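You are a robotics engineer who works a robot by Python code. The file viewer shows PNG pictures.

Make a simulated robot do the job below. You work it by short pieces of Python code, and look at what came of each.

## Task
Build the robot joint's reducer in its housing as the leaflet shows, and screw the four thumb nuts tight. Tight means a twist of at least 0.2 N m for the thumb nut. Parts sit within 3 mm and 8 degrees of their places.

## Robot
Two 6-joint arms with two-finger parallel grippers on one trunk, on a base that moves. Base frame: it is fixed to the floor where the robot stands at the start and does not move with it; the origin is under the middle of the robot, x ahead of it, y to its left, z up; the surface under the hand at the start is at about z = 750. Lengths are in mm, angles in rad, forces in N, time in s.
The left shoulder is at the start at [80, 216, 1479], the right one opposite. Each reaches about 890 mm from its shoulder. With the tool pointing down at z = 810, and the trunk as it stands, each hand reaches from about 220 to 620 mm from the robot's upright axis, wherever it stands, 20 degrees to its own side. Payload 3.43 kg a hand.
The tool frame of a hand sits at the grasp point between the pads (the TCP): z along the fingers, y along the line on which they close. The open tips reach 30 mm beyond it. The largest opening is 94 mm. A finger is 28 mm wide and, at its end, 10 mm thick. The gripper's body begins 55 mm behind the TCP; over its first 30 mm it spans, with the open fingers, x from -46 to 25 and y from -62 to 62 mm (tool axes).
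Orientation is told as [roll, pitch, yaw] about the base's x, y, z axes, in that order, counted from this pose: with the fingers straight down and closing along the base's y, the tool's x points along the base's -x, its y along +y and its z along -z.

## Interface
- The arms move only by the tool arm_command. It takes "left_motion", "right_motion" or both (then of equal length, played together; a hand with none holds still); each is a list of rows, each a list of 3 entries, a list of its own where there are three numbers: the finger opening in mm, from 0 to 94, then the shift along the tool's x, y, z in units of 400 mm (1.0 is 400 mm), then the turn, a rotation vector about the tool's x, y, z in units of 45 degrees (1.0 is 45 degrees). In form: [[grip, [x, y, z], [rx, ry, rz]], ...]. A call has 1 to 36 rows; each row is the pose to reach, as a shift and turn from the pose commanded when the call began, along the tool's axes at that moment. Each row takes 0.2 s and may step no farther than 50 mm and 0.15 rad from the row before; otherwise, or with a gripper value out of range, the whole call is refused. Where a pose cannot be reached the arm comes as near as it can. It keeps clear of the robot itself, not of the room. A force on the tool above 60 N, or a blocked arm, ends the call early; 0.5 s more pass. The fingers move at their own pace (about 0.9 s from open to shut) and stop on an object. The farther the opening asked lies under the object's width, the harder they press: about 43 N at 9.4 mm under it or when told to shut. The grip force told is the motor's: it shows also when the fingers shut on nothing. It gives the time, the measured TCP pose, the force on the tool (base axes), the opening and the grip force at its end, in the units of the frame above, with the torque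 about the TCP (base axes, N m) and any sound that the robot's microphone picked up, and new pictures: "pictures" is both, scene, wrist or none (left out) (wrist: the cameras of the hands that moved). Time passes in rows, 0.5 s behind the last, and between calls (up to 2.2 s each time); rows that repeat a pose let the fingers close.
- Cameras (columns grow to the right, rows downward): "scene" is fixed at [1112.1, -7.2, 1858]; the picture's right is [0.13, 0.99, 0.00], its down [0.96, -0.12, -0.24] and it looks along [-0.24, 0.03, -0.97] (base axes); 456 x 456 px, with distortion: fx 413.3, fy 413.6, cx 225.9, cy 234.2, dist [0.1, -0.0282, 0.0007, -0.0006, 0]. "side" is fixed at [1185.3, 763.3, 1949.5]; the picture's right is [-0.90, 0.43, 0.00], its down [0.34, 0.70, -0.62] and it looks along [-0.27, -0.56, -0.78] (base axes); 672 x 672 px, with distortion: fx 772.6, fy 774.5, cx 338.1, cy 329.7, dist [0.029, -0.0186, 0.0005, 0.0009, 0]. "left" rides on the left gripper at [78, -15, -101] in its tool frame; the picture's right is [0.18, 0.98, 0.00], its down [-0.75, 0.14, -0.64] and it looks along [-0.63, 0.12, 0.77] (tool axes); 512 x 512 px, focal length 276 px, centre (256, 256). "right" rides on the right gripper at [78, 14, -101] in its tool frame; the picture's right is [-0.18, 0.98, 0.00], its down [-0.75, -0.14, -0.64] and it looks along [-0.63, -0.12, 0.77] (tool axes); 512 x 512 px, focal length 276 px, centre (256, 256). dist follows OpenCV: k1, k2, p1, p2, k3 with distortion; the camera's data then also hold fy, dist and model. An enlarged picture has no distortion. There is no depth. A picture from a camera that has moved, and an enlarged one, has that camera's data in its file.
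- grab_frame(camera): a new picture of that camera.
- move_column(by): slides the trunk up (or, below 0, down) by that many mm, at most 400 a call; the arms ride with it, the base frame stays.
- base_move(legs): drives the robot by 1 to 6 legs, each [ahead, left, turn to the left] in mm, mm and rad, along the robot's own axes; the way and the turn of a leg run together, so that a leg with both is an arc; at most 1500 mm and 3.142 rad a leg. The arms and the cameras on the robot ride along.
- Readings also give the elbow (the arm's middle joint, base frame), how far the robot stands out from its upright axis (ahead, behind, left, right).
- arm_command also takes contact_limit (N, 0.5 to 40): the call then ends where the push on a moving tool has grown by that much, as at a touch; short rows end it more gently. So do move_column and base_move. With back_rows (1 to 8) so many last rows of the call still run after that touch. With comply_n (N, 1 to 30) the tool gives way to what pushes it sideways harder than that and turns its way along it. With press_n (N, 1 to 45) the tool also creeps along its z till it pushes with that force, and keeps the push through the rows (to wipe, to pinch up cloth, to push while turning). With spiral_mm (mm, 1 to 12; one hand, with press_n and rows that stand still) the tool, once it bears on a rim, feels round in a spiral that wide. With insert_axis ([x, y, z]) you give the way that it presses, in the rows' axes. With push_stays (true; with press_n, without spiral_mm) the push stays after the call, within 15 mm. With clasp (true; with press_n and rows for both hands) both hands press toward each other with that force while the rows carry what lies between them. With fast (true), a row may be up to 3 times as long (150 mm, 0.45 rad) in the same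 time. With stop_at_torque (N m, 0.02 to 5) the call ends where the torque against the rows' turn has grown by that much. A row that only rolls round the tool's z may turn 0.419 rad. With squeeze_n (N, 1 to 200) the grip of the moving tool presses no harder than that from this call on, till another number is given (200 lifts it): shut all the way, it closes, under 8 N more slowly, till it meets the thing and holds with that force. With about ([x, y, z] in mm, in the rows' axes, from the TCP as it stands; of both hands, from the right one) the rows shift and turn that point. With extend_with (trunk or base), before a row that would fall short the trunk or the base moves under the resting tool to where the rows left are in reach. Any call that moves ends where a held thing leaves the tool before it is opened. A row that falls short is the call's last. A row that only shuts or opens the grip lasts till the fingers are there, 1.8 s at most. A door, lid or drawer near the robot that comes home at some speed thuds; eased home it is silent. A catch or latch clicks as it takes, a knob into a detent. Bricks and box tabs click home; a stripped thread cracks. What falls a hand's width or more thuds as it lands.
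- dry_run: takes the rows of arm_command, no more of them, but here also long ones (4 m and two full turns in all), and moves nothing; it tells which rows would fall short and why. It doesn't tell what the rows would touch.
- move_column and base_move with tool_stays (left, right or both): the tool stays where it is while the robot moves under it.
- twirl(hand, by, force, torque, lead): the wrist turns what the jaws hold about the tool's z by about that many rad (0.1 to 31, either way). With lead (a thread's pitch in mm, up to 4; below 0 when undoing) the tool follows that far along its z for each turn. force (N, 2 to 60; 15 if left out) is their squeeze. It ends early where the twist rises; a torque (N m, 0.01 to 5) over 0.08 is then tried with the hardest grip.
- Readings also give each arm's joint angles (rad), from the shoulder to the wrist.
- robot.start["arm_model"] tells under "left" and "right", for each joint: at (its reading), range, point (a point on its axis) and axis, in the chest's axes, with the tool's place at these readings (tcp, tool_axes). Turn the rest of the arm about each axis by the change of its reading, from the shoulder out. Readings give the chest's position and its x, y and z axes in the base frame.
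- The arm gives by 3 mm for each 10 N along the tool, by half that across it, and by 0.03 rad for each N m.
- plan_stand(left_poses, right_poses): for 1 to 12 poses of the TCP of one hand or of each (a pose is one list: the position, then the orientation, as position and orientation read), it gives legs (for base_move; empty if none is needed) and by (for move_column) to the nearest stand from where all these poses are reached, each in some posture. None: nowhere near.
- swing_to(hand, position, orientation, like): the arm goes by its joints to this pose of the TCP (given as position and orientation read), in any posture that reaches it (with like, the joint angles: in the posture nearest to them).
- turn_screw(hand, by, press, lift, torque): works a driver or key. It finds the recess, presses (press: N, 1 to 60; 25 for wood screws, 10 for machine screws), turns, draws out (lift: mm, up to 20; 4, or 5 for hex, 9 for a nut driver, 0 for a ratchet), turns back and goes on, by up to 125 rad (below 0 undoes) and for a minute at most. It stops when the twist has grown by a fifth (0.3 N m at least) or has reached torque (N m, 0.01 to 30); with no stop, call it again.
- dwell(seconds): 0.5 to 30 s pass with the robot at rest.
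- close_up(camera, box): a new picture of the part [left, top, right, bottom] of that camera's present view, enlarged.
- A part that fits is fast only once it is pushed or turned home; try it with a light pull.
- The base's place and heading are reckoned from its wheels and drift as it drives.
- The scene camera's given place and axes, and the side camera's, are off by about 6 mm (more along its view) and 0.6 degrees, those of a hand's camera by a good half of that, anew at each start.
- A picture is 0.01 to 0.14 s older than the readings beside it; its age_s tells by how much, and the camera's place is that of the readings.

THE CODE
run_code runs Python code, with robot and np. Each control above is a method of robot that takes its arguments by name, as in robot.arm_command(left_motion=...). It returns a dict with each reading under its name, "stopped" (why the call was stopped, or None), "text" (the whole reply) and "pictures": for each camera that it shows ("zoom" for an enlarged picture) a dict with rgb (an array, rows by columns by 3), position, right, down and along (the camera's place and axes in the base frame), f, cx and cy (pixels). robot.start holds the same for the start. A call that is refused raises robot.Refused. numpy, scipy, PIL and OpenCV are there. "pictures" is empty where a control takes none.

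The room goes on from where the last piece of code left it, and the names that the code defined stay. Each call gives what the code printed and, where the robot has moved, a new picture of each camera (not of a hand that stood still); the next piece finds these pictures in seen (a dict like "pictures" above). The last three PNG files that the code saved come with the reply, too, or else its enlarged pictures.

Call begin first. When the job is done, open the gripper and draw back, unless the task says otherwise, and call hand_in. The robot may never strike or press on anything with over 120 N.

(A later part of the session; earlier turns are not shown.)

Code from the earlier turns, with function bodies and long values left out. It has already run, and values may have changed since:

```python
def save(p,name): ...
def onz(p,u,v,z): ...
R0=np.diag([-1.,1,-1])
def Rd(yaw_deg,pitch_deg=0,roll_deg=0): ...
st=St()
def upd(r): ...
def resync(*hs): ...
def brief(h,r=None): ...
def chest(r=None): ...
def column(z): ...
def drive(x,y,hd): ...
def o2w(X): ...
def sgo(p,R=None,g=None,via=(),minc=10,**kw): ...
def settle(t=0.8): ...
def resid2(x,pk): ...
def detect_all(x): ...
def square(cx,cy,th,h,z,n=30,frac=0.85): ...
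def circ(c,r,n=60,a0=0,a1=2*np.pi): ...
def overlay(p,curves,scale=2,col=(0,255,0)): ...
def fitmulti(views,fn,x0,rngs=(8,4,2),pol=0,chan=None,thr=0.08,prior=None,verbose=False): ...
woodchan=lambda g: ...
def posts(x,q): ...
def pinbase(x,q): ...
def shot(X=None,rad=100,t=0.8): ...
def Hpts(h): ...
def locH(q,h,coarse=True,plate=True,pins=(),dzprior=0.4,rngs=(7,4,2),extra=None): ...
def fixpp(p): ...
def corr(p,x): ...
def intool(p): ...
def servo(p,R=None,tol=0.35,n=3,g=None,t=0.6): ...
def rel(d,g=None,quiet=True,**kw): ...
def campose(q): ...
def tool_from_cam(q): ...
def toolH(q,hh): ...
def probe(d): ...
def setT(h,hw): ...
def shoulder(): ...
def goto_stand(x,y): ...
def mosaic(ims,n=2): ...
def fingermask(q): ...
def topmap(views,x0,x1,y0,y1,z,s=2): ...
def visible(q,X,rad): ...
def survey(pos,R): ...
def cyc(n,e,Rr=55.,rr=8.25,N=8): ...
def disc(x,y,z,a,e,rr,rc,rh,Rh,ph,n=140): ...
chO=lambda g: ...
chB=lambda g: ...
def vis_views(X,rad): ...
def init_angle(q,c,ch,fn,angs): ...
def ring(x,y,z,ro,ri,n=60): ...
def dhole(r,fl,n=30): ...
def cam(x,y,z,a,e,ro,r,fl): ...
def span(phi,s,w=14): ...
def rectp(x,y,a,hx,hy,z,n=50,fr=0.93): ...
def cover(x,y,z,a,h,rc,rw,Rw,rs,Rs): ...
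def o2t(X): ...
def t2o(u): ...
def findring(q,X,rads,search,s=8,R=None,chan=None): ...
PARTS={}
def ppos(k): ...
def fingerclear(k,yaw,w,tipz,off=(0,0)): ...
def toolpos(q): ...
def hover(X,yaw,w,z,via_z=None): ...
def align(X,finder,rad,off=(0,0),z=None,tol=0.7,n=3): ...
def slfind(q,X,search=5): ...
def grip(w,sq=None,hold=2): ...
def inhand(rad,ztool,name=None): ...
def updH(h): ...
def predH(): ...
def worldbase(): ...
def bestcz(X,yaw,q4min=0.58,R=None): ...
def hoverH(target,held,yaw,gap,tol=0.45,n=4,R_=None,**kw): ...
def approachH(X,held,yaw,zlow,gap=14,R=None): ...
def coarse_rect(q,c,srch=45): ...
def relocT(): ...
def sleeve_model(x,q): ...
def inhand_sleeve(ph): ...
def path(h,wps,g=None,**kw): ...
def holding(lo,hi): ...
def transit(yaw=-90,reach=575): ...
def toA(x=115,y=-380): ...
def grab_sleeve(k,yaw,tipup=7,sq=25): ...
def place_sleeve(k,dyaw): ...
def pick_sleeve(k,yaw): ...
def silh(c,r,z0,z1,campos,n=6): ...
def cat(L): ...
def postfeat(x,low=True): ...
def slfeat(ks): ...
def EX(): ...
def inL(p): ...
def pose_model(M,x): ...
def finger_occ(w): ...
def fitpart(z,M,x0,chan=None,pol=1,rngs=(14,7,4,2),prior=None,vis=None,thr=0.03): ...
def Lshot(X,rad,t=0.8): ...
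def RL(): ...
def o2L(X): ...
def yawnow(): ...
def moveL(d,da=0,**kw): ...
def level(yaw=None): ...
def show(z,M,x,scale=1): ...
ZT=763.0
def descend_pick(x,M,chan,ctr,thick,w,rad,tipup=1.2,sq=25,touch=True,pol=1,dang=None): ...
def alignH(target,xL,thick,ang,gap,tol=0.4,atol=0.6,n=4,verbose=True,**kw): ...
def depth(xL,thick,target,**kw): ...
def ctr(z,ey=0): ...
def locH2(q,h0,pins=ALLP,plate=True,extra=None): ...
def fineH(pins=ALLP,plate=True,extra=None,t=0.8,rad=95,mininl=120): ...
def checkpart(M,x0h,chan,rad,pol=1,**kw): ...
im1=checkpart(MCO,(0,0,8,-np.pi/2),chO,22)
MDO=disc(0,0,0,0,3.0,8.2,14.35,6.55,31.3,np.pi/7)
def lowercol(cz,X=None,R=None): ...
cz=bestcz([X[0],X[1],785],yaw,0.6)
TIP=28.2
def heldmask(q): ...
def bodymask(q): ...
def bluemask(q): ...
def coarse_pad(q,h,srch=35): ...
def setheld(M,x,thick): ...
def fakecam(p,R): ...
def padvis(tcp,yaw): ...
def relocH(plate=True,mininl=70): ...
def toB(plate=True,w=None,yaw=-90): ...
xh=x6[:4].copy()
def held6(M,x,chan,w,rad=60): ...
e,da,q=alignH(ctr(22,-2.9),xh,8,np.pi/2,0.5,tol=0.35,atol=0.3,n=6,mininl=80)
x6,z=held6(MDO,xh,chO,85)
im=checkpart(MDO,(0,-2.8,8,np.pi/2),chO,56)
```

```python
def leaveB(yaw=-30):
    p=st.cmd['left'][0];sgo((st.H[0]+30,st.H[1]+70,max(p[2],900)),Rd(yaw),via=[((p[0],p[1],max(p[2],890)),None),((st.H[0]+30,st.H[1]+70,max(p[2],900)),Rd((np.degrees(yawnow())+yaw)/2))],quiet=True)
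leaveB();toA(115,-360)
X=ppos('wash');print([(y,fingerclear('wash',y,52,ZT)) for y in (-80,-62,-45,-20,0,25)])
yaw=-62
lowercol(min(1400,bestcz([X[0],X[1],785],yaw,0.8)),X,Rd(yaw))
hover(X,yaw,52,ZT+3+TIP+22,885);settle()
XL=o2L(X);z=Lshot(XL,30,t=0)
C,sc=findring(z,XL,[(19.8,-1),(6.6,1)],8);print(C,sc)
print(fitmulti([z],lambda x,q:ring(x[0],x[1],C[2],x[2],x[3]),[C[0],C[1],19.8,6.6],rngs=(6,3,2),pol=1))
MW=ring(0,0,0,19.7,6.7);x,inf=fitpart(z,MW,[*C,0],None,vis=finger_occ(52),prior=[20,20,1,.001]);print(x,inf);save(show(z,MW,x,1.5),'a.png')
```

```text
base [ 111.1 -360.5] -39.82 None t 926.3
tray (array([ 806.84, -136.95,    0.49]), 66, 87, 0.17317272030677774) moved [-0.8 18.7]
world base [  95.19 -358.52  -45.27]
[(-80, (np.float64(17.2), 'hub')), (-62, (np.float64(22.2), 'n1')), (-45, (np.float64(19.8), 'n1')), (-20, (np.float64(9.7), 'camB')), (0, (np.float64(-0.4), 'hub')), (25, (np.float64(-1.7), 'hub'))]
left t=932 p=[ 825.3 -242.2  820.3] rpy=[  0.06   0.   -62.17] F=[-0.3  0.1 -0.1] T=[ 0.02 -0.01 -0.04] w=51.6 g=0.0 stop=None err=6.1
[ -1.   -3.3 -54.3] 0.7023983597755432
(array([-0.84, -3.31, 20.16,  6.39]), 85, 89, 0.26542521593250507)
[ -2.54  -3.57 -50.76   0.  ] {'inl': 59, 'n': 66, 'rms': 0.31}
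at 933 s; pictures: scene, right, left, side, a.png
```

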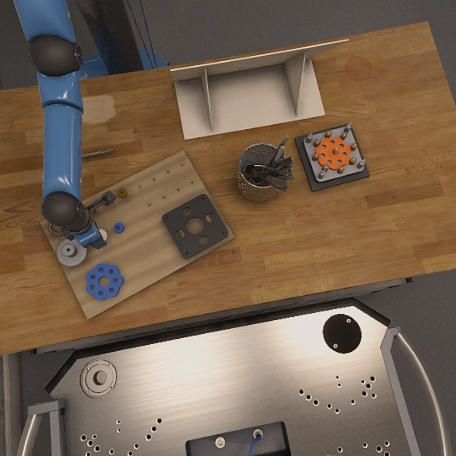

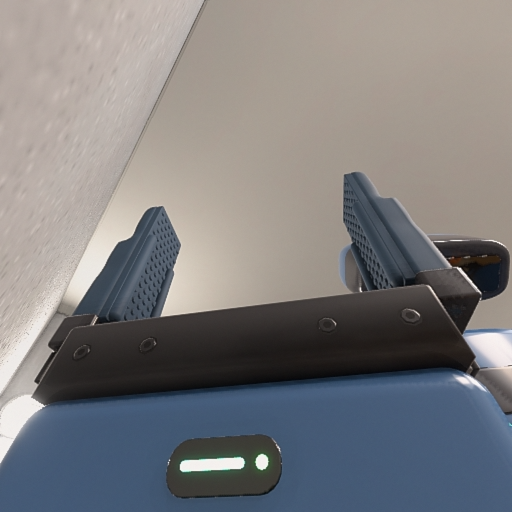

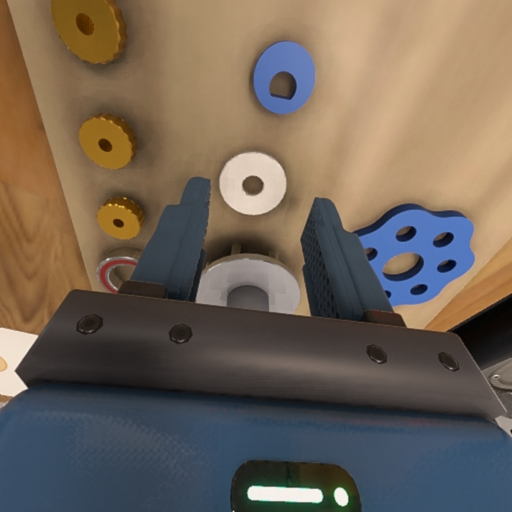

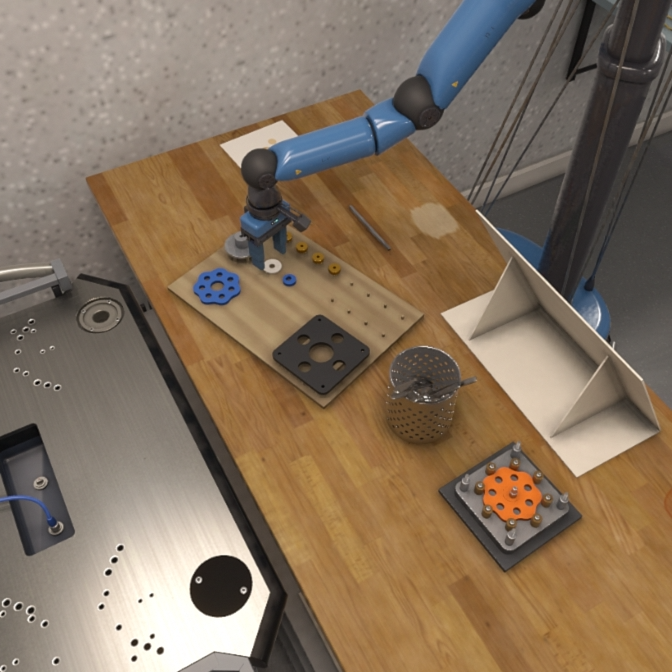

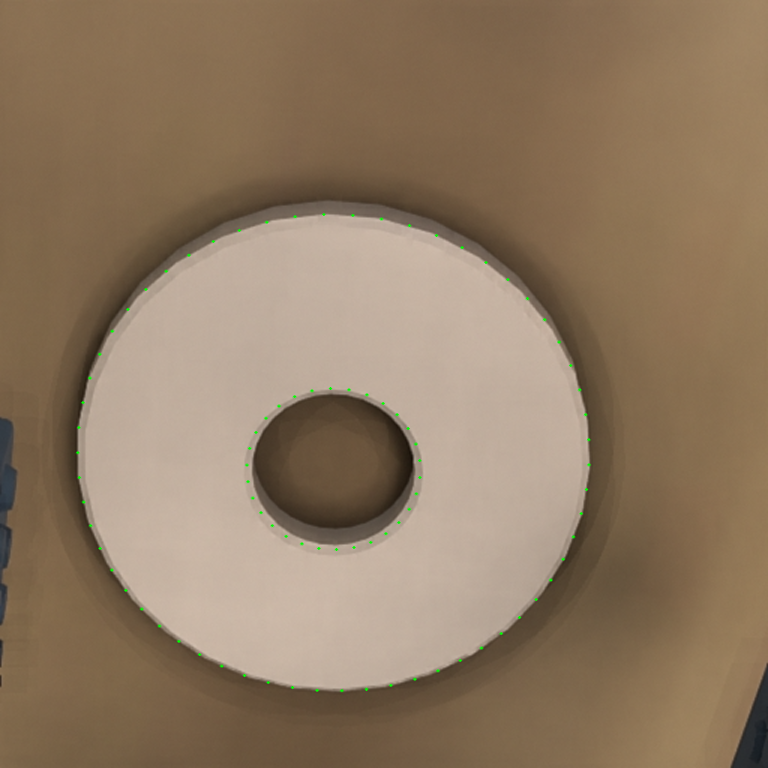

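```python
MW=ring(0,0,0,19.95,6.34);x,inf=fitpart(z,MW,[*C,0],None,vis=finger_occ(52),prior=[20,20,2,.001]);print(x,inf)
x,z=descend_pick(x,MW,None,(0,0),2.5,52,30,tipup=0,sq=25,touch=True);save(show(z,MW,x,1.5),'a.png')
```

```text
[ -1.61  -3.43 -52.7    0.  ] {'inl': 84, 'n': 89, 'rms': 0.27}
left t=934 p=[ 820.6 -240.2  819.9] rpy=[  0.06   0.   -62.17] F=[-0.3  0.2  0.3] T=[0.03 0.02 0.01] w=51.6 g=0.0 stop=None err=5.2
 low [  2.92   2.86 -28.58  -0.02] {'inl': 43, 'n': 52, 'rms': 0.23}
 low [  0.65  -0.71 -27.82  -0.22] {'inl': 86, 'n': 88, 'rms': 0.26}
left t=940 p=[ 820.7 -239.2  792.3] rpy=[ -0.06   0.   -62.05] F=[ 0.  -0.3  1.2] T=[-0.01  0.01 -0.01] w=51.6 g=0.1 stop=stopped in row 8 (left hand): the force on the tool changed by as much as was asked; the commanded pose now lies on the row's line, as far along as the tool got err=0.0
 at touch [  0.93  -0.41 -24.61  -0.21] {'inl': 86, 'n': 89, 'rms': 0.26} expected top -25.7 [-0.3, -0.1, 1.3]
  left t=943 p=[ 822.3 -239.1  792.7] rpy=[ -0.06   0.   -62.22] F=[-0.9  0.   1.4] T=[ 0.03 -0.02  0.04] w=38.7 g=21.3 stop=None
 in hand [  1.57   0.46 -24.47  -0.23] -13.01 {'inl': 67, 'n': 73, 'rms': 0.2} w 38.7
 with tilt [  1.59   0.47 -24.5 ] [-12.99  -0.02   0.08] {'inl': 67, 'n': 73, 'rms': 0.19}
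at 945 s; pictures: scene, left, side, a.png
```

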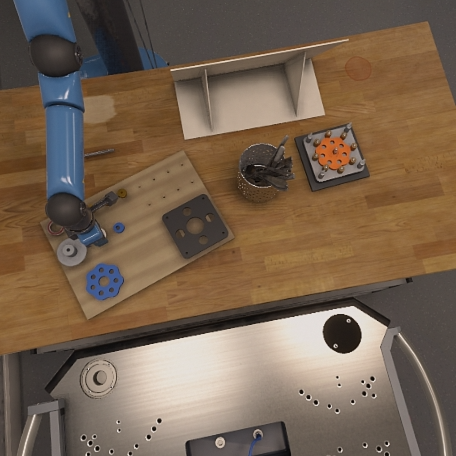

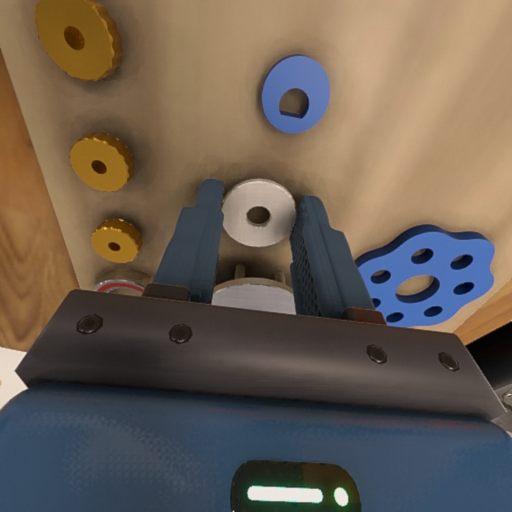

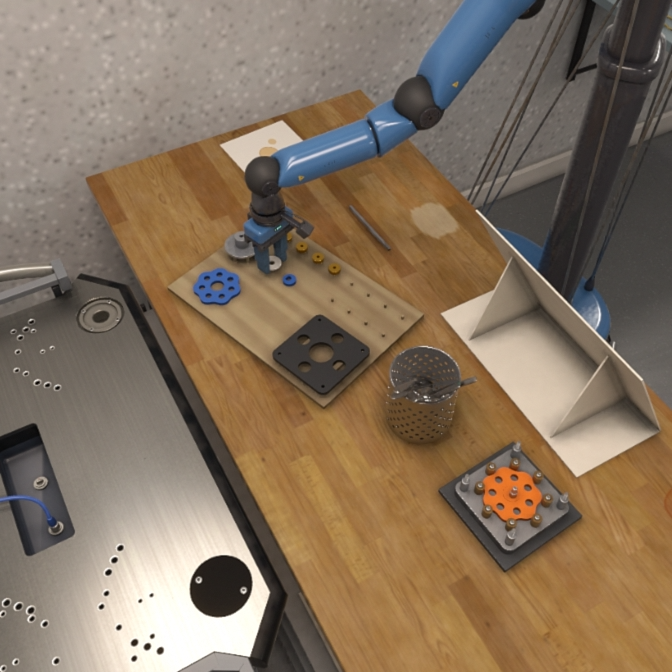

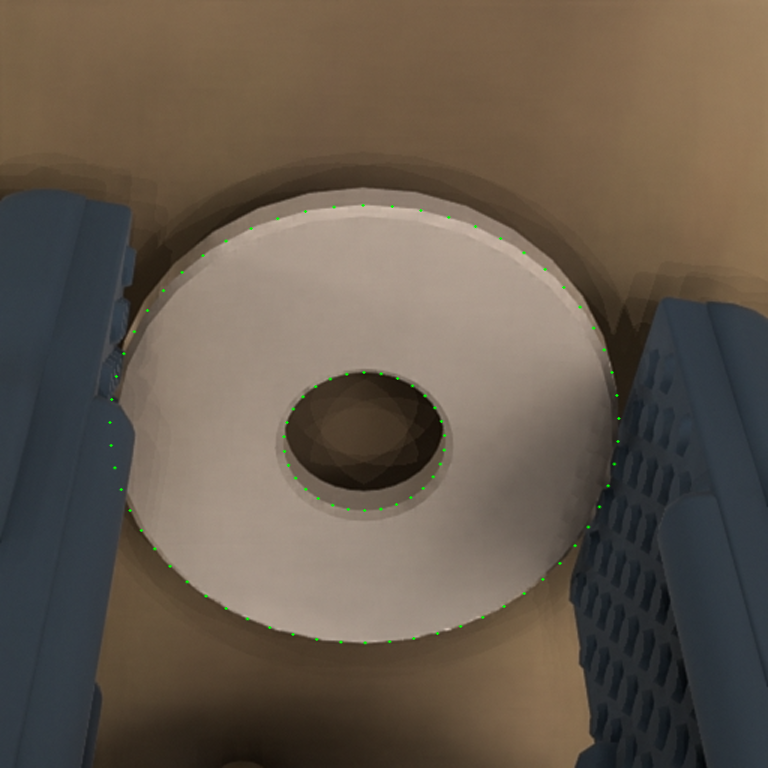

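```python
xh,inf=fitpart(z,MW,[x[0]+0.4,x[1],-25.0,0],None,vis=finger_occ(38.7),rngs=(6,3,2),prior=[20,20,.003,.001]);print(xh,inf)
setheld(MW,xh,3);PARTS['wash']['gone']=True
rel([0,0,35],step=8);toB(w=(37.5,40.5))
yaw=np.degrees(st.H[2])-20;held=R0@np.r_[xh[:2],xh[2]-2.5]
approachH(ctr(32)(st.H),held,yaw,810,gap=10)
z=Lshot(xh,30);x2,inf=fitpart(z,MW,xh,None,vis=finger_occ(38.7),rngs=(6,3,2),prior=[20,20,.003,.001],pol=0);print(x2,inf)
e,da,q=alignH(ctr(32),xh,2.5,None,4,tol=1.0,n=2)
r=rel([e[0]*.6,e[1]*.6,e[2]-13],step=1.5,contact_limit=4)
e,da,q=alignH(ctr(20),xh,2.5,None,2.5,tol=0.4,n=4)
r=rel([e[0]*.5,e[1]*.5,e[2]-15.5],step=0.8,contact_limit=5,quiet=False)
d,q=depth(xh,2.5,ctr(0));x6,z=held6(MW,xh,None,38.7,30);save(z,'a.png')
```

```text
[  1.89   0.52 -25.     0.  ] {'inl': 62, 'n': 75, 'rms': 0.38}
base [-59.9 293. ] -39.19 None t 955.9
H [612.   395.11   0.24   1.06] 13.72 {'inl': 289, 'n': 324, 'rms': 0.31, 'pins': 0} moved [ -0.6 -14. ]
base [-54.3 424.2] -38.96 None t 958.7
H [611.38 393.17   0.24   0.07] 13.94 {'inl': 202, 'n': 206, 'rms': 0.2, 'pins': 0} moved [-0.6 -1.9]
world base [  8.62 459.72 -44.93]
column the held thing left the tool; the commanded pose is now the measured one
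[  2.02   0.81 -25.    -0.  ] {'inl': 3, 'n': 4, 'rms': 0.15}
  e [ 0.65 -0.45 -6.06] da 0.00 tilt [0.01 0.09] {'inl': 353, 'n': 429, 'rms': 0.33, 'pins': 8}
  e [ 0.33 -0.11  0.59] da 0.00 tilt [-0.11  0.19] {'inl': 355, 'n': 434, 'rms': 0.37, 'pins': 8}
left t=970 p=[609.6 392.8 840.8] rpy=[-0.06  0.06 -6.36] F=[ 1.2 -0.2  1.5] T=[ 0.03 -0.04  0.  ] w=0.0 g=12.7 stop=stopped in row 3 (left hand): the force on the tool changed by as much as was asked; the commanded pose now lies on the row's line, as far along as the tool got err=0.0
  e [  0.07   0.73 -10.69] da 0.00 tilt [0.  0.1] {'inl': 356, 'n': 436, 'rms': 0.36, 'pins': 8}
left t=972 p=[609.2 393.  842.4] rpy=[-0.17  0.06 -6.36] F=[ 1.8 -0.4  2.4] T=[-0.03  0.01 -0.01] w=0.0 g=12.6 stop=stopped in row 4 (left hand): the force on the tool changed by as much as was asked; the commanded pose now lies on the row's line, as far along as the tool got err=0.0
  e [ -0.08  -0.6  -10.72] da 0.00 tilt [-0.05  0.1 ] {'inl': 345, 'n': 426, 'rms': 0.34, 'pins': 8}
left t=973 p=[609.9 393.2 842. ] rpy=[-0.06  0.17 -6.36] F=[-0.3  0.1  0.6] T=[ 0.01 -0.01  0.02] w=0.0 g=12.9 stop=stopped in row 3 (left hand): the force on the tool changed by as much as was asked; the commanded pose now lies on the row's line, as far along as the tool got err=0.0
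  e [ -0.24   0.5  -10.66] da 0.00 tilt [-0.02  0.05] {'inl': 356, 'n': 435, 'rms': 0.35, 'pins': 8}
left t=975 p=[609.5 391.6 842.2] rpy=[-0.06  0.06 -6.36] F=[0.6 0.8 3.5] T=[ 0.    0.   -0.02] w=0.0 g=12.7 stop=stopped in row 3 (left hand): the force on the tool changed by as much as was asked; the commanded pose now lies on the row's line, as far along as the tool got err=0.0
  e [ -0.24   0.18 -10.64] da 0.00 tilt [-0.05  0.01] {'inl': 354, 'n': 443, 'rms': 0.33, 'pins': 8}
left t=977 p=[609.6 392.5 842.2] rpy=[-0.06  0.06 -6.36] F=[ 0.4 -0.1  0.9] T=[-0.01 -0.01 -0.01] w=0.0 g=12.5 stop=stopped in row 3 (left hand): the force on the tool changed by as much as was asked; the commanded pose now lies on the row's line, as far along as the tool got err=0.0
  underside above plate 33.2 xy off [0.4  0.67] F [-0.4, -0.4, 0.2]
  held [  2.53  -1.21 -25.  ] [ 0.   -0.01 -0.  ] {'inl': 2, 'n': 2, 'rms': 0.0}
at 978 s; pictures: scene, right, left, side, a.png
```

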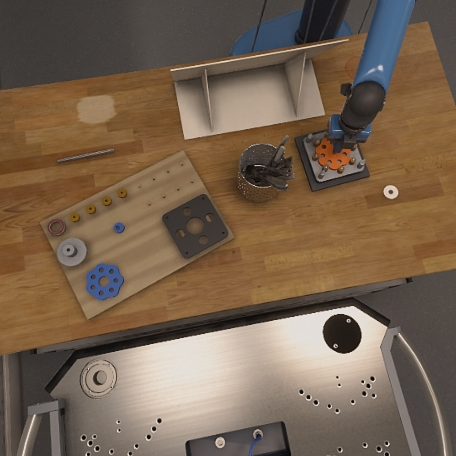

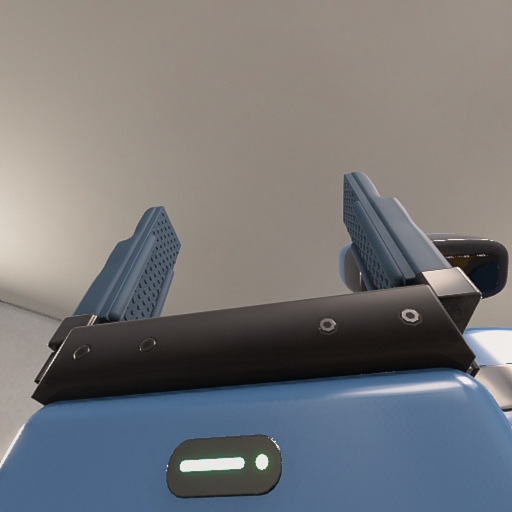

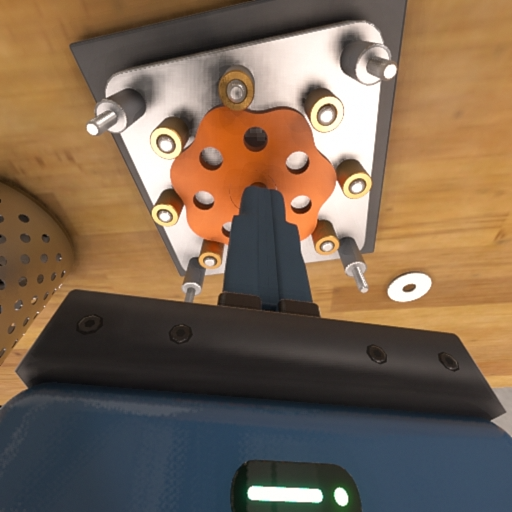

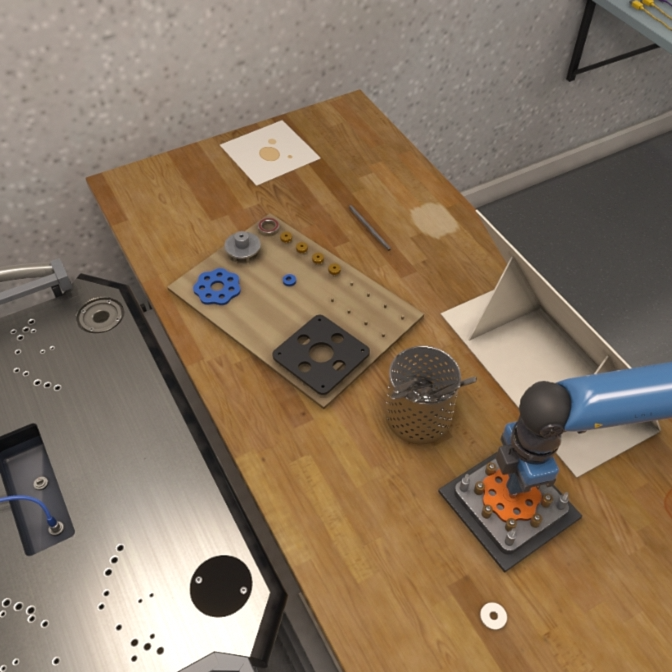

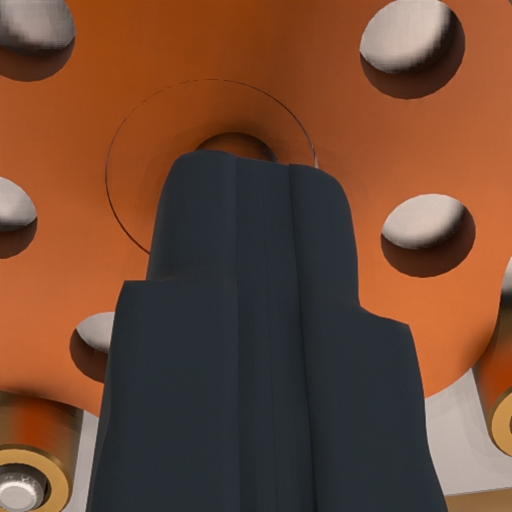

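```python
_column=column
def column(z):
    r=_column(z)
    if r is not None and r['stopped']: raise RuntimeError('column: '+r['stopped'])
    return r
_drive=drive
def drive(*a):
    r=_drive(*a)
    if r['stopped']: raise RuntimeError('drive: '+r['stopped'])
    return r
st.heldP=None
q=shot(t=0.3);W=onz(q,409,287,754);print(W,o2w(W))
rel([0,0,50],step=8);grip(54,hold=4)
im1=checkpart(MDO,(0,-2.8,8,np.pi/2),chO,56)
yaw=-20
cz=bestcz([W[0],W[1],772],yaw,0.7);print(cz)
sgo((W[0],W[1],990),Rd(yaw),quiet=True,via=[((W[0]-40,W[1]-40,930),None)]);lowercol(cz)
hover(W,yaw,54,751+3+TIP+25,None);settle()
XL=o2L(W);z=Lshot(XL,34,t=0)
C,sc=findring(z,XL,[(19.95,-1),(6.35,1)],12);print(C,sc)
x,inf=fitpart(z,MW,[*C,0],None,vis=finger_occ(54),prior=[20,20,2,.001]);print(x,inf);save(np.hstack([im1,show(z,MW,x,1)]),'a.png')
```

```text
Traceback (most recent call last):
  File "code85", line 13, in <module>
    q=shot(t=0.3);W=onz(q,409,287,754);print(W,o2w(W))
  File "code37", line 3, in shot
    if t: settle(t)
          ~~~~~~^^^
  File "code32", line 2, in settle
    def settle(t=0.8): return upd(robot.dwell(seconds=t))
                                  ~~~~~~~~~~~^^^^^^^^^^^
Refused: 0.3 is not a number from 0.5 to 30
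at 978 s; pictures: none, as the robot has not moved
```

```python
q=shot(t=0.5);W=onz(q,409,287,754);print(W,o2w(W))
rel([0,0,50],step=8);grip(54,hold=4)
im1=checkpart(MDO,(0,-2.8,8,np.pi/2),chO,56)
yaw=-20
cz=bestcz([W[0],W[1],772],yaw,0.7);print(cz)
sgo((W[0],W[1],990),Rd(yaw),quiet=True,via=[((W[0]-60,W[1]-60,930),None)]);lowercol(cz)
hover(W,yaw,54,751+3+TIP+25,None);settle()
XL=o2L(W);z=Lshot(XL,34,t=0)
C,sc=findring(z,XL,[(19.95,-1),(6.35,1)],12);print(C,sc)
x,inf=fitpart(z,MW,[*C,0],None,vis=finger_occ(54),prior=[20,20,2,.001]);print(x,inf);save(np.hstack([im1,show(z,MW,x,1)]),'a.png')
```

```text
[720.18 550.32 754.  ] [792.06 504.98 754.  ]
  in housing: xy [ 0.55 -2.61] top 7.09 angle 90.5 tilt [] {'inl': 227, 'n': 260, 'rms': 0.25}
  in housing: xy [ 0.55 -2.61] top 7.08 angle 90.5 tilt [-0. -0.] {'inl': 227, 'n': 260, 'rms': 0.25}
1297
left t=985 p=[721.9 554.1 991.3] rpy=[ -0.4    0.17 -19.82] F=[-1.5  0.1 -0.4] T=[-0.03 -0.03  0.03] w=54.2 g=0.0 stop=None err=4.3
left t=988 p=[723.4 552.6 925.6] rpy=[ -0.11   0.   -19.94] F=[-0.7  0.9 -0.5] T=[ 0.    0.01 -0.01] w=54.2 g=0.1 stop=None err=4.2
left t=990 p=[724.9 554.3 805.4] rpy=[ -0.11   0.   -19.94] F=[-0.6 -0.9  0. ] T=[-0.01 -0.01 -0.04] w=54.2 g=0.1 stop=None err=6.4
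[ -1.99  -4.65 -51.41] 0.7641434669494629
[ -2.92  -4.71 -49.29  -0.  ] {'inl': 84, 'n': 89, 'rms': 0.27}
at 991 s; pictures: scene, right, left, side, a.png
```

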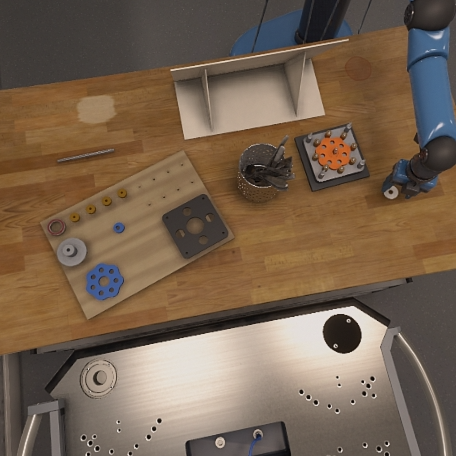

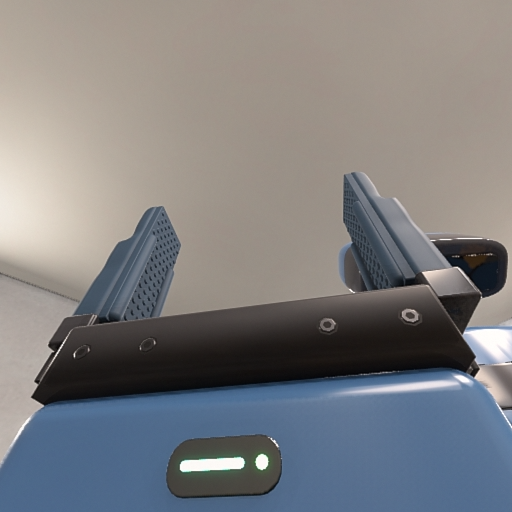

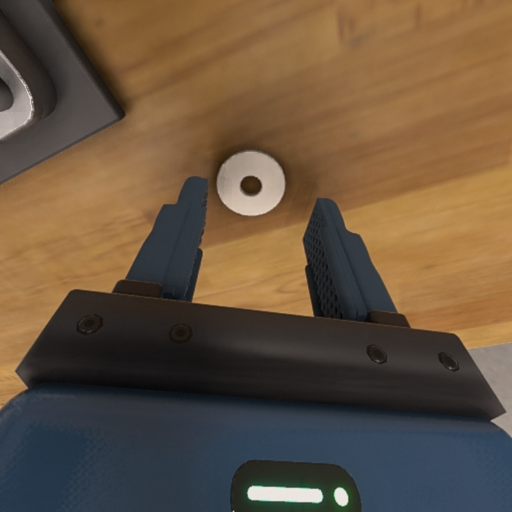

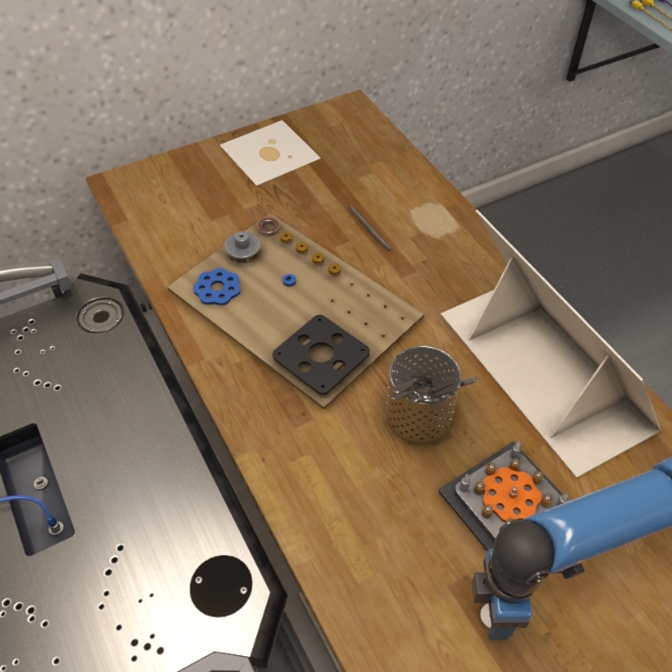

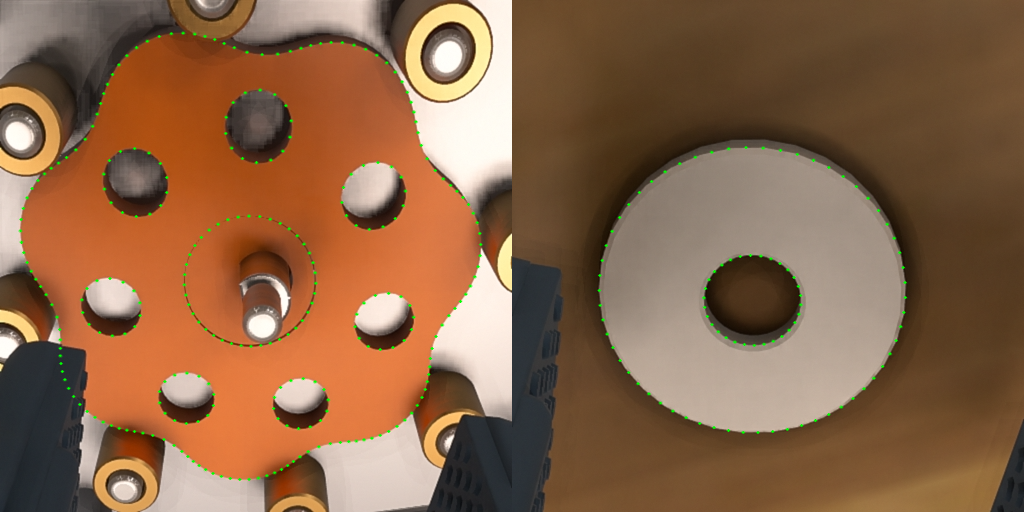

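```python
x,z=descend_pick(x,MW,None,(0,0),2.5,54,30,tipup=0,sq=35,touch=True)
for i in range(5):
    settle(3)
    for j in range(2): moveL([0,0,12],step=12);moveL([0,0,-12],step=12)
    settle(0.5);x6,z=held6(MW,x,None,38.7,30);print(st.r['time'],st.r['left_width'],st.r['left_grasp_force'])
save(show(z,MW,x6,1),'a.png')
```

```text
left t=992 p=[720.1 548.6 806.6] rpy=[ -0.11   0.   -19.94] F=[-0.3 -0.3 -0.6] T=[-0.02  0.   -0.01] w=54.2 g=0.0 stop=None err=5.7
left t=994 p=[717.8 549.8 786.6] rpy=[ -0.17   0.06 -19.94] F=[ 1.4  0.5 -0.4] T=[-0.01 -0.01 -0.02] w=54.2 g=0.0 stop=None err=4.5
 low [  1.05   0.41 -30.61   0.04] {'inl': 83, 'n': 89, 'rms': 0.24}
 at touch [  0.05   0.67 -25.13   0.12] {'inl': 16, 'n': 27, 'rms': 0.12} expected top -25.7 [-0.5, -0.1, 2.4]
Traceback (most recent call last):
  File "code87", line 2, in <module>
    x,z=descend_pick(x,MW,None,(0,0),2.5,54,30,tipup=0,sq=35,touch=True)
        ~~~~~~~~~~~~^^^^^^^^^^^^^^^^^^^^^^^^^^^^^^^^^^^^^^^^^^^^^^^^^^^^
  File "code69", line 17, in descend_pick
    if not r['stopped']: raise RuntimeError('no touch')
                         ^^^^^^^^^^^^^^^^^^^^^^^^^^^^^^
RuntimeError: no touch
at 997 s; pictures: scene, left, side, 1276_zoom.png, 1280_zoom.png
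```

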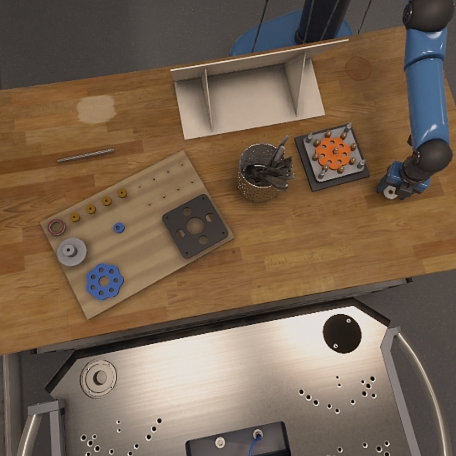

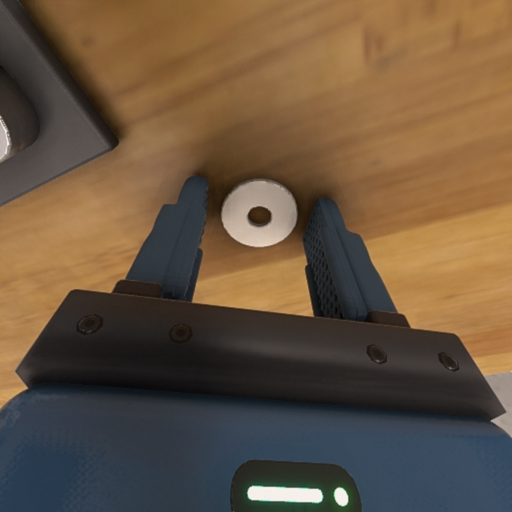

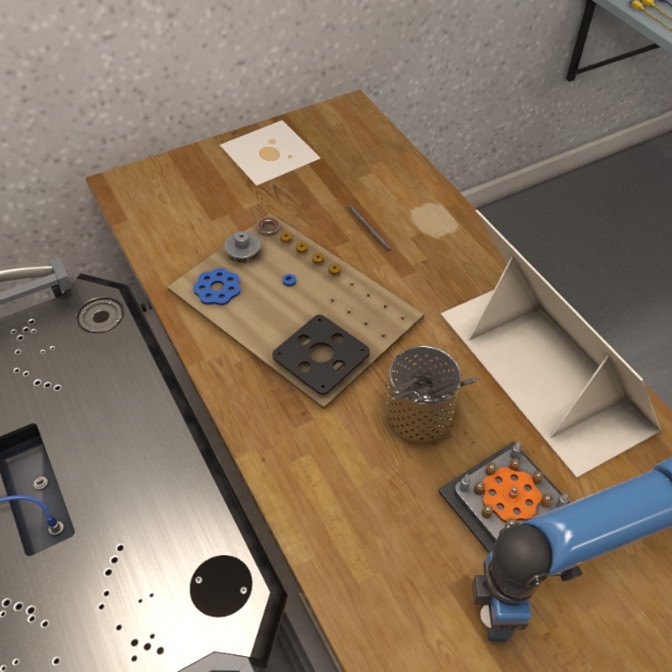

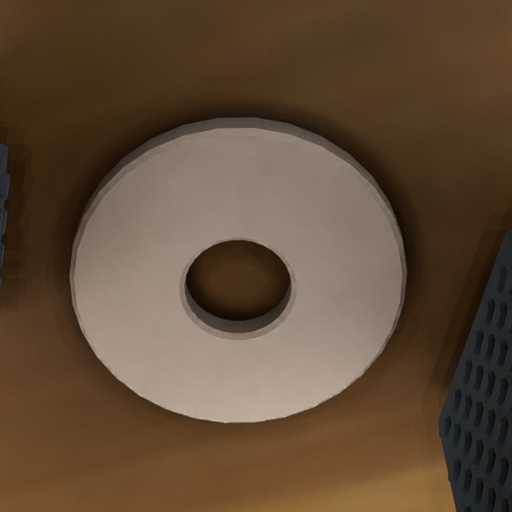

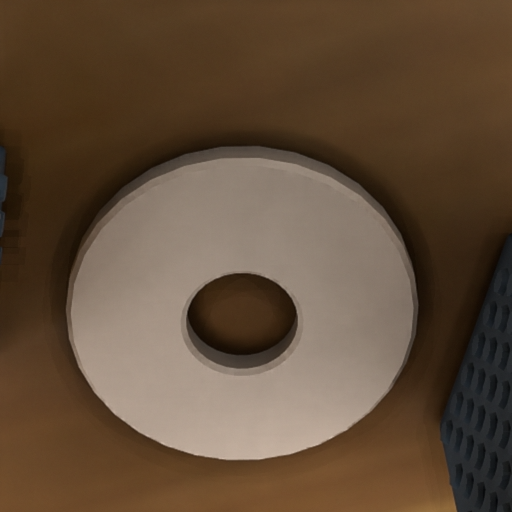

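```python
z=Lshot([1,0.5,-25],30,t=0.5);C,sc=findring(z,[1,0.5,-25],[(19.95,-1),(6.35,1)],5)
x,inf=fitpart(z,MW,[*C,0],None,vis=finger_occ(54),prior=[20,20,2,.001],rngs=(7,4,2));print(x,inf)
grip(0,35,hold=7);print(brief('left'));moveL([0,0,10],step=2.5)
x[1]=0.45
for i in range(5):
    settle(0.5);x6,z=held6(MW,x,None,38.7,30);print(st.r['time'],st.r['left_width'],st.r['left_grasp_force'])
    settle(3)
    for j in range(2): moveL([0,0,12],step=12);moveL([0,0,-12],step=12)
settle(0.5);x6,z=held6(MW,x,None,38.7,30)
save(show(z,MW,x6,1),'a.png')
```

```text
[  1.43   0.91 -24.41  -0.  ] {'inl': 82, 'n': 88, 'rms': 0.21}
left t=1000 p=[717.8 548.2 780. ] rpy=[ -0.06  -0.17 -19.71] F=[0.1 0.8 2.5] T=[-0.02  0.04 -0.01] w=38.3 g=33.5 stop=None
left t=1001 p=[718.  548.7 787.4] rpy=[ -0.06  -0.17 -19.71] F=[-0.3  0.2 -0.1] T=[ 0.02 -0.03  0.04] w=38.3 g=34.1 stop=None err=4.6
  held [  1.58   0.43 -24.12] [-0.16  0.03  0.05] {'inl': 68, 'n': 71, 'rms': 0.28}
1001.7 38.3 33.8
left t=1005 p=[718.1 548.6 800. ] rpy=[ -0.06  -0.17 -19.71] F=[ 0.2  0.1 -0.7] T=[-0.01  0.    0.02] w=38.3 g=33.8 stop=None err=4.4
left t=1006 p=[717.6 549.2 787.4] rpy=[ -0.06  -0.17 -19.71] F=[-0.3 -1.1 -0.4] T=[-0.02  0.02 -0.02] w=38.3 g=33.4 stop=None err=4.6
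left t=1007 p=[718.3 549.4 787.5] rpy=[ -0.06  -0.17 -19.71] F=[-0.6  1.  -0.1] T=[ 0.   -0.03 -0.02] w=38.3 g=34.1 stop=None err=5.1
  held [  1.61   0.44 -24.16] [0.05 0.06 0.04] {'inl': 67, 'n': 70, 'rms': 0.27}
1007.6 38.3 33.7
left t=1011 p=[717.7 549.  799.4] rpy=[ -0.06  -0.17 -19.71] F=[ 0.   0.  -0.4] T=[ 0.    0.02 -0.02] w=38.3 g=33.4 stop=None err=4.6
left t=1012 p=[718.4 550.1 787.5] rpy=[ -0.06  -0.06 -19.71] F=[ 0.3 -0.1 -0.2] T=[ 0.01  0.02 -0.01] w=38.3 g=33.4 stop=None err=5.6
left t=1012 p=[718. 549. 800.] rpy=[ -0.06  -0.17 -19.71] F=[-0.9  0.1 -0.1] T=[-0.01 -0.01  0.03] w=38.3 g=33.4 stop=None err=4.5
left t=1013 p=[717.7 549.4 788.1] rpy=[ -0.06  -0.17 -19.71] F=[0.3 0.  0.3] T=[ 0.   -0.04  0.02] w=38.3 g=33.5 stop=None err=4.4
  held [  1.58   0.43 -24.12] [1.42 0.04 0.07] {'inl': 67, 'n': 73, 'rms': 0.28}
1013.4 38.3 33.5
left t=1017 p=[718.5 549.4 800.6] rpy=[ -0.06  -0.17 -19.71] F=[ 0.3  0.5 -0.4] T=[0.01 0.   0.01] w=38.3 g=33.4 stop=None err=4.8
left t=1018 p=[716.7 548.8 786.7] rpy=[ -0.06  -0.17 -19.71] F=[-0.7  0.7 -0.6] T=[0.02 0.03 0.01] w=38.3 g=33.1 stop=None err=4.4
left t=1019 p=[717.5 549.2 787.9] rpy=[ -0.06  -0.17 -19.71] F=[-0.1  0.1  0.6] T=[ 0.    0.   -0.04] w=38.3 g=33.7 stop=None err=4.3
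  held [  1.62   0.44 -24.17] [0.39 0.03 0.06] {'inl': 68, 'n': 71, 'rms': 0.27}
1019.2 38.3 33.5
left t=1023 p=[719.7 547.7 786.8] rpy=[ -0.06  -0.17 -19.71] F=[-0.5 -0.1  0.5] T=[-0.02  0.02  0.03] w=38.3 g=33.5 stop=None err=6.0
left t=1025 p=[718.5 549.5 787.4] rpy=[ -0.06  -0.17 -19.71] F=[ 1.1  0.1 -0.2] T=[ 0.02  0.01 -0.05] w=38.3 g=33.8 stop=None err=5.4
  held [  1.55   0.42 -24.06] [0.63 0.06 0.1 ] {'inl': 67, 'n': 72, 'rms': 0.28}
1025.1 38.3 33.4
left t=1029 p=[718.4 550.3 801.5] rpy=[ -0.06  -0.17 -19.71] F=[ 1.1  0.  -0.5] T=[-0.02 -0.02  0.  ] w=38.3 g=33.5 stop=None err=5.1
left t=1029 p=[718.8 549.3 787. ] rpy=[ -0.06  -0.17 -19.71] F=[-0.3  0.3  0.2] T=[ 0.02 -0.02  0.01] w=38.3 g=33.7 stop=None err=5.7
left t=1030 p=[716.8 549.3 787.7] rpy=[ -0.06  -0.17 -19.71] F=[0.8 0.1 0.3] T=[-0.01 -0.05 -0.01] w=38.3 g=33.6 stop=None err=4.0
  held [ -0.55  -0.06 -21.51] [ 4.35  3.29 -5.89] {'inl': 17, 'n': 17, 'rms': 0.23}
at 1031 s; pictures: scene, left, side, a.png
```

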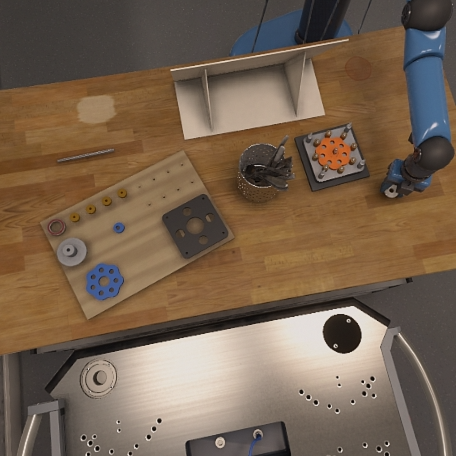

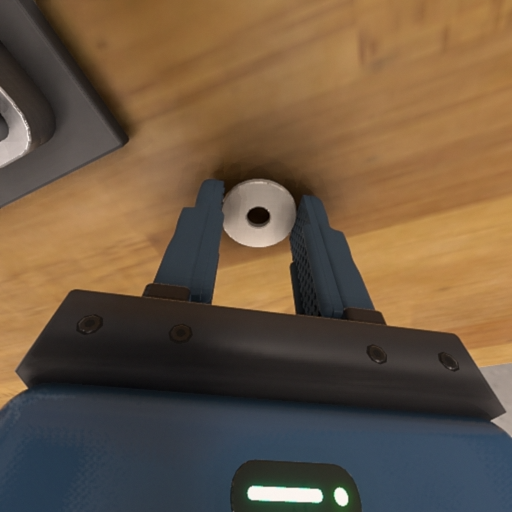

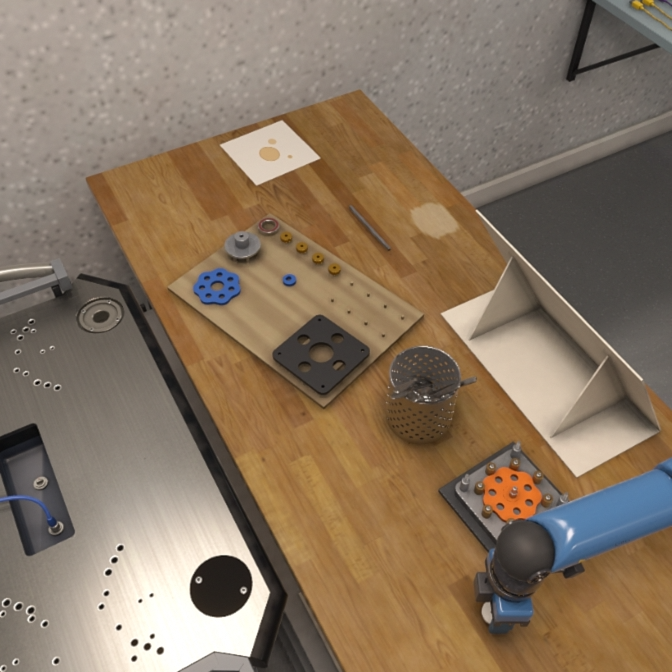

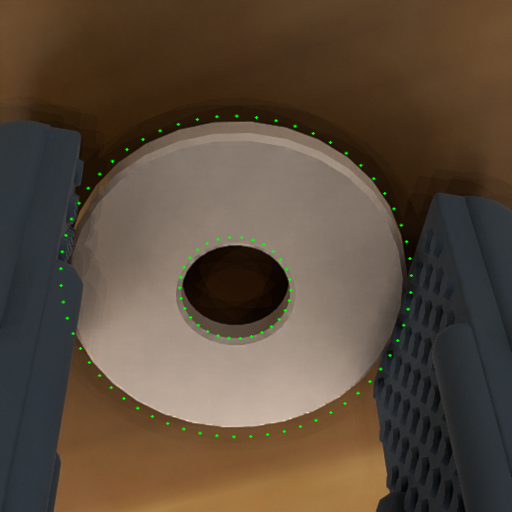

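```python
xh=np.array([1.75,0.45,-24.4,0]);setheld(MW,xh,3)
rel([0,0,80],step=10)
P1=np.array([st.H[0]+10,st.H[1]+120,872]);sgo(P1,Rd(-10),quiet=True,step=15)
cz=bestcz([st.H[0],st.H[1],810],-10);print(cz)
r=upd(robot.move_column(by=float(cz-chest()[0][2]),tool_stays='left'));resync();print(r['stopped'],brief('left'),chest()[0]);holding(37,40.5)
yaw=np.degrees(st.H[2])-20;held=R0@np.r_[xh[:2],xh[2]-3]
sgo(ctr(32)(st.H)+[0,0,12]-Rd(yaw)@held,Rd(yaw),via=[((st.H[0],st.H[1]+30,875),Rd(yaw))],quiet=True,step=15);holding(37,40.5)
z=Lshot(xh,30);x2,inf=fitpart(z,MW,xh,None,vis=finger_occ(38.7),rngs=(4,3,2),prior=[20,20,2,.001],pol=0);print(x2,inf)
e,da,q=alignH(ctr(32),xh,3,None,4,tol=1.0,n=2);holding(37,40.5)
r=rel([e[0]*.6,e[1]*.6,e[2]-13],step=1.5,contact_limit=4);assert not r['stopped']
e,da,q=alignH(ctr(20),xh,3,None,2.5,tol=0.4,n=4)
r=rel([e[0]*.5,e[1]*.5,e[2]-15.5],step=0.8,contact_limit=5,quiet=False)
d,q=depth(xh,3,ctr(0));z=Lshot(xh,30,t=0);save(z,'a.png')
```

```text
left t=1035 p=[625.2 515.3 871.7] rpy=[ 0.23  0.23 -9.8 ] F=[ 0.5 -0.4 -0.4] T=[ 0.02 -0.01  0.  ] w=38.3 g=33.4 stop=None err=4.6
1465
None left t=1038 p=[625.3 515.3 871.6] rpy=[ 0.23  0.23 -9.85] F=[ 0.2 -0.5  0.6] T=[0.04 0.01 0.  ] w=38.3 g=33.8 stop=None [ -57.2  427.5 1464.5]
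[  1.82   0.45 -24.45   0.  ] {'inl': 44, 'n': 49, 'rms': 0.3}
  e [-2.22  1.42 -8.15] da 0.00 tilt [-0.5  -0.42] {'inl': 290, 'n': 361, 'rms': 0.35, 'pins': 6}
  e [ 0.53 -0.44 -0.35] da 0.00 tilt [0.02 0.14] {'inl': 276, 'n': 359, 'rms': 0.35, 'pins': 5}
  e [ 1.11 -0.13 -0.55] da 0.00 tilt [-0.04  0.17] {'inl': 281, 'n': 356, 'rms': 0.36, 'pins': 5}
  e [-0.31  0.16  0.13] da 0.00 tilt [0.12 0.13] {'inl': 274, 'n': 359, 'rms': 0.36, 'pins': 5}
left t=1053 p=[609.4 393.1 817.8] rpy=[ 0.11  0.17 -6.19] F=[-0.9  0.  -0.3] T=[-0.02 -0.02  0.  ] w=38.3 g=33.7 stop=stopped in row 20 (left hand): the force on the tool changed by as much as was asked; the commanded pose now lies on the row's line, as far along as the tool got err=0.0
  underside above plate 9.0 xy off [-0.51  0.41] F [0.2, 0.3, 0.8]
at 1054 s; pictures: scene, right, left, side, a.png
```

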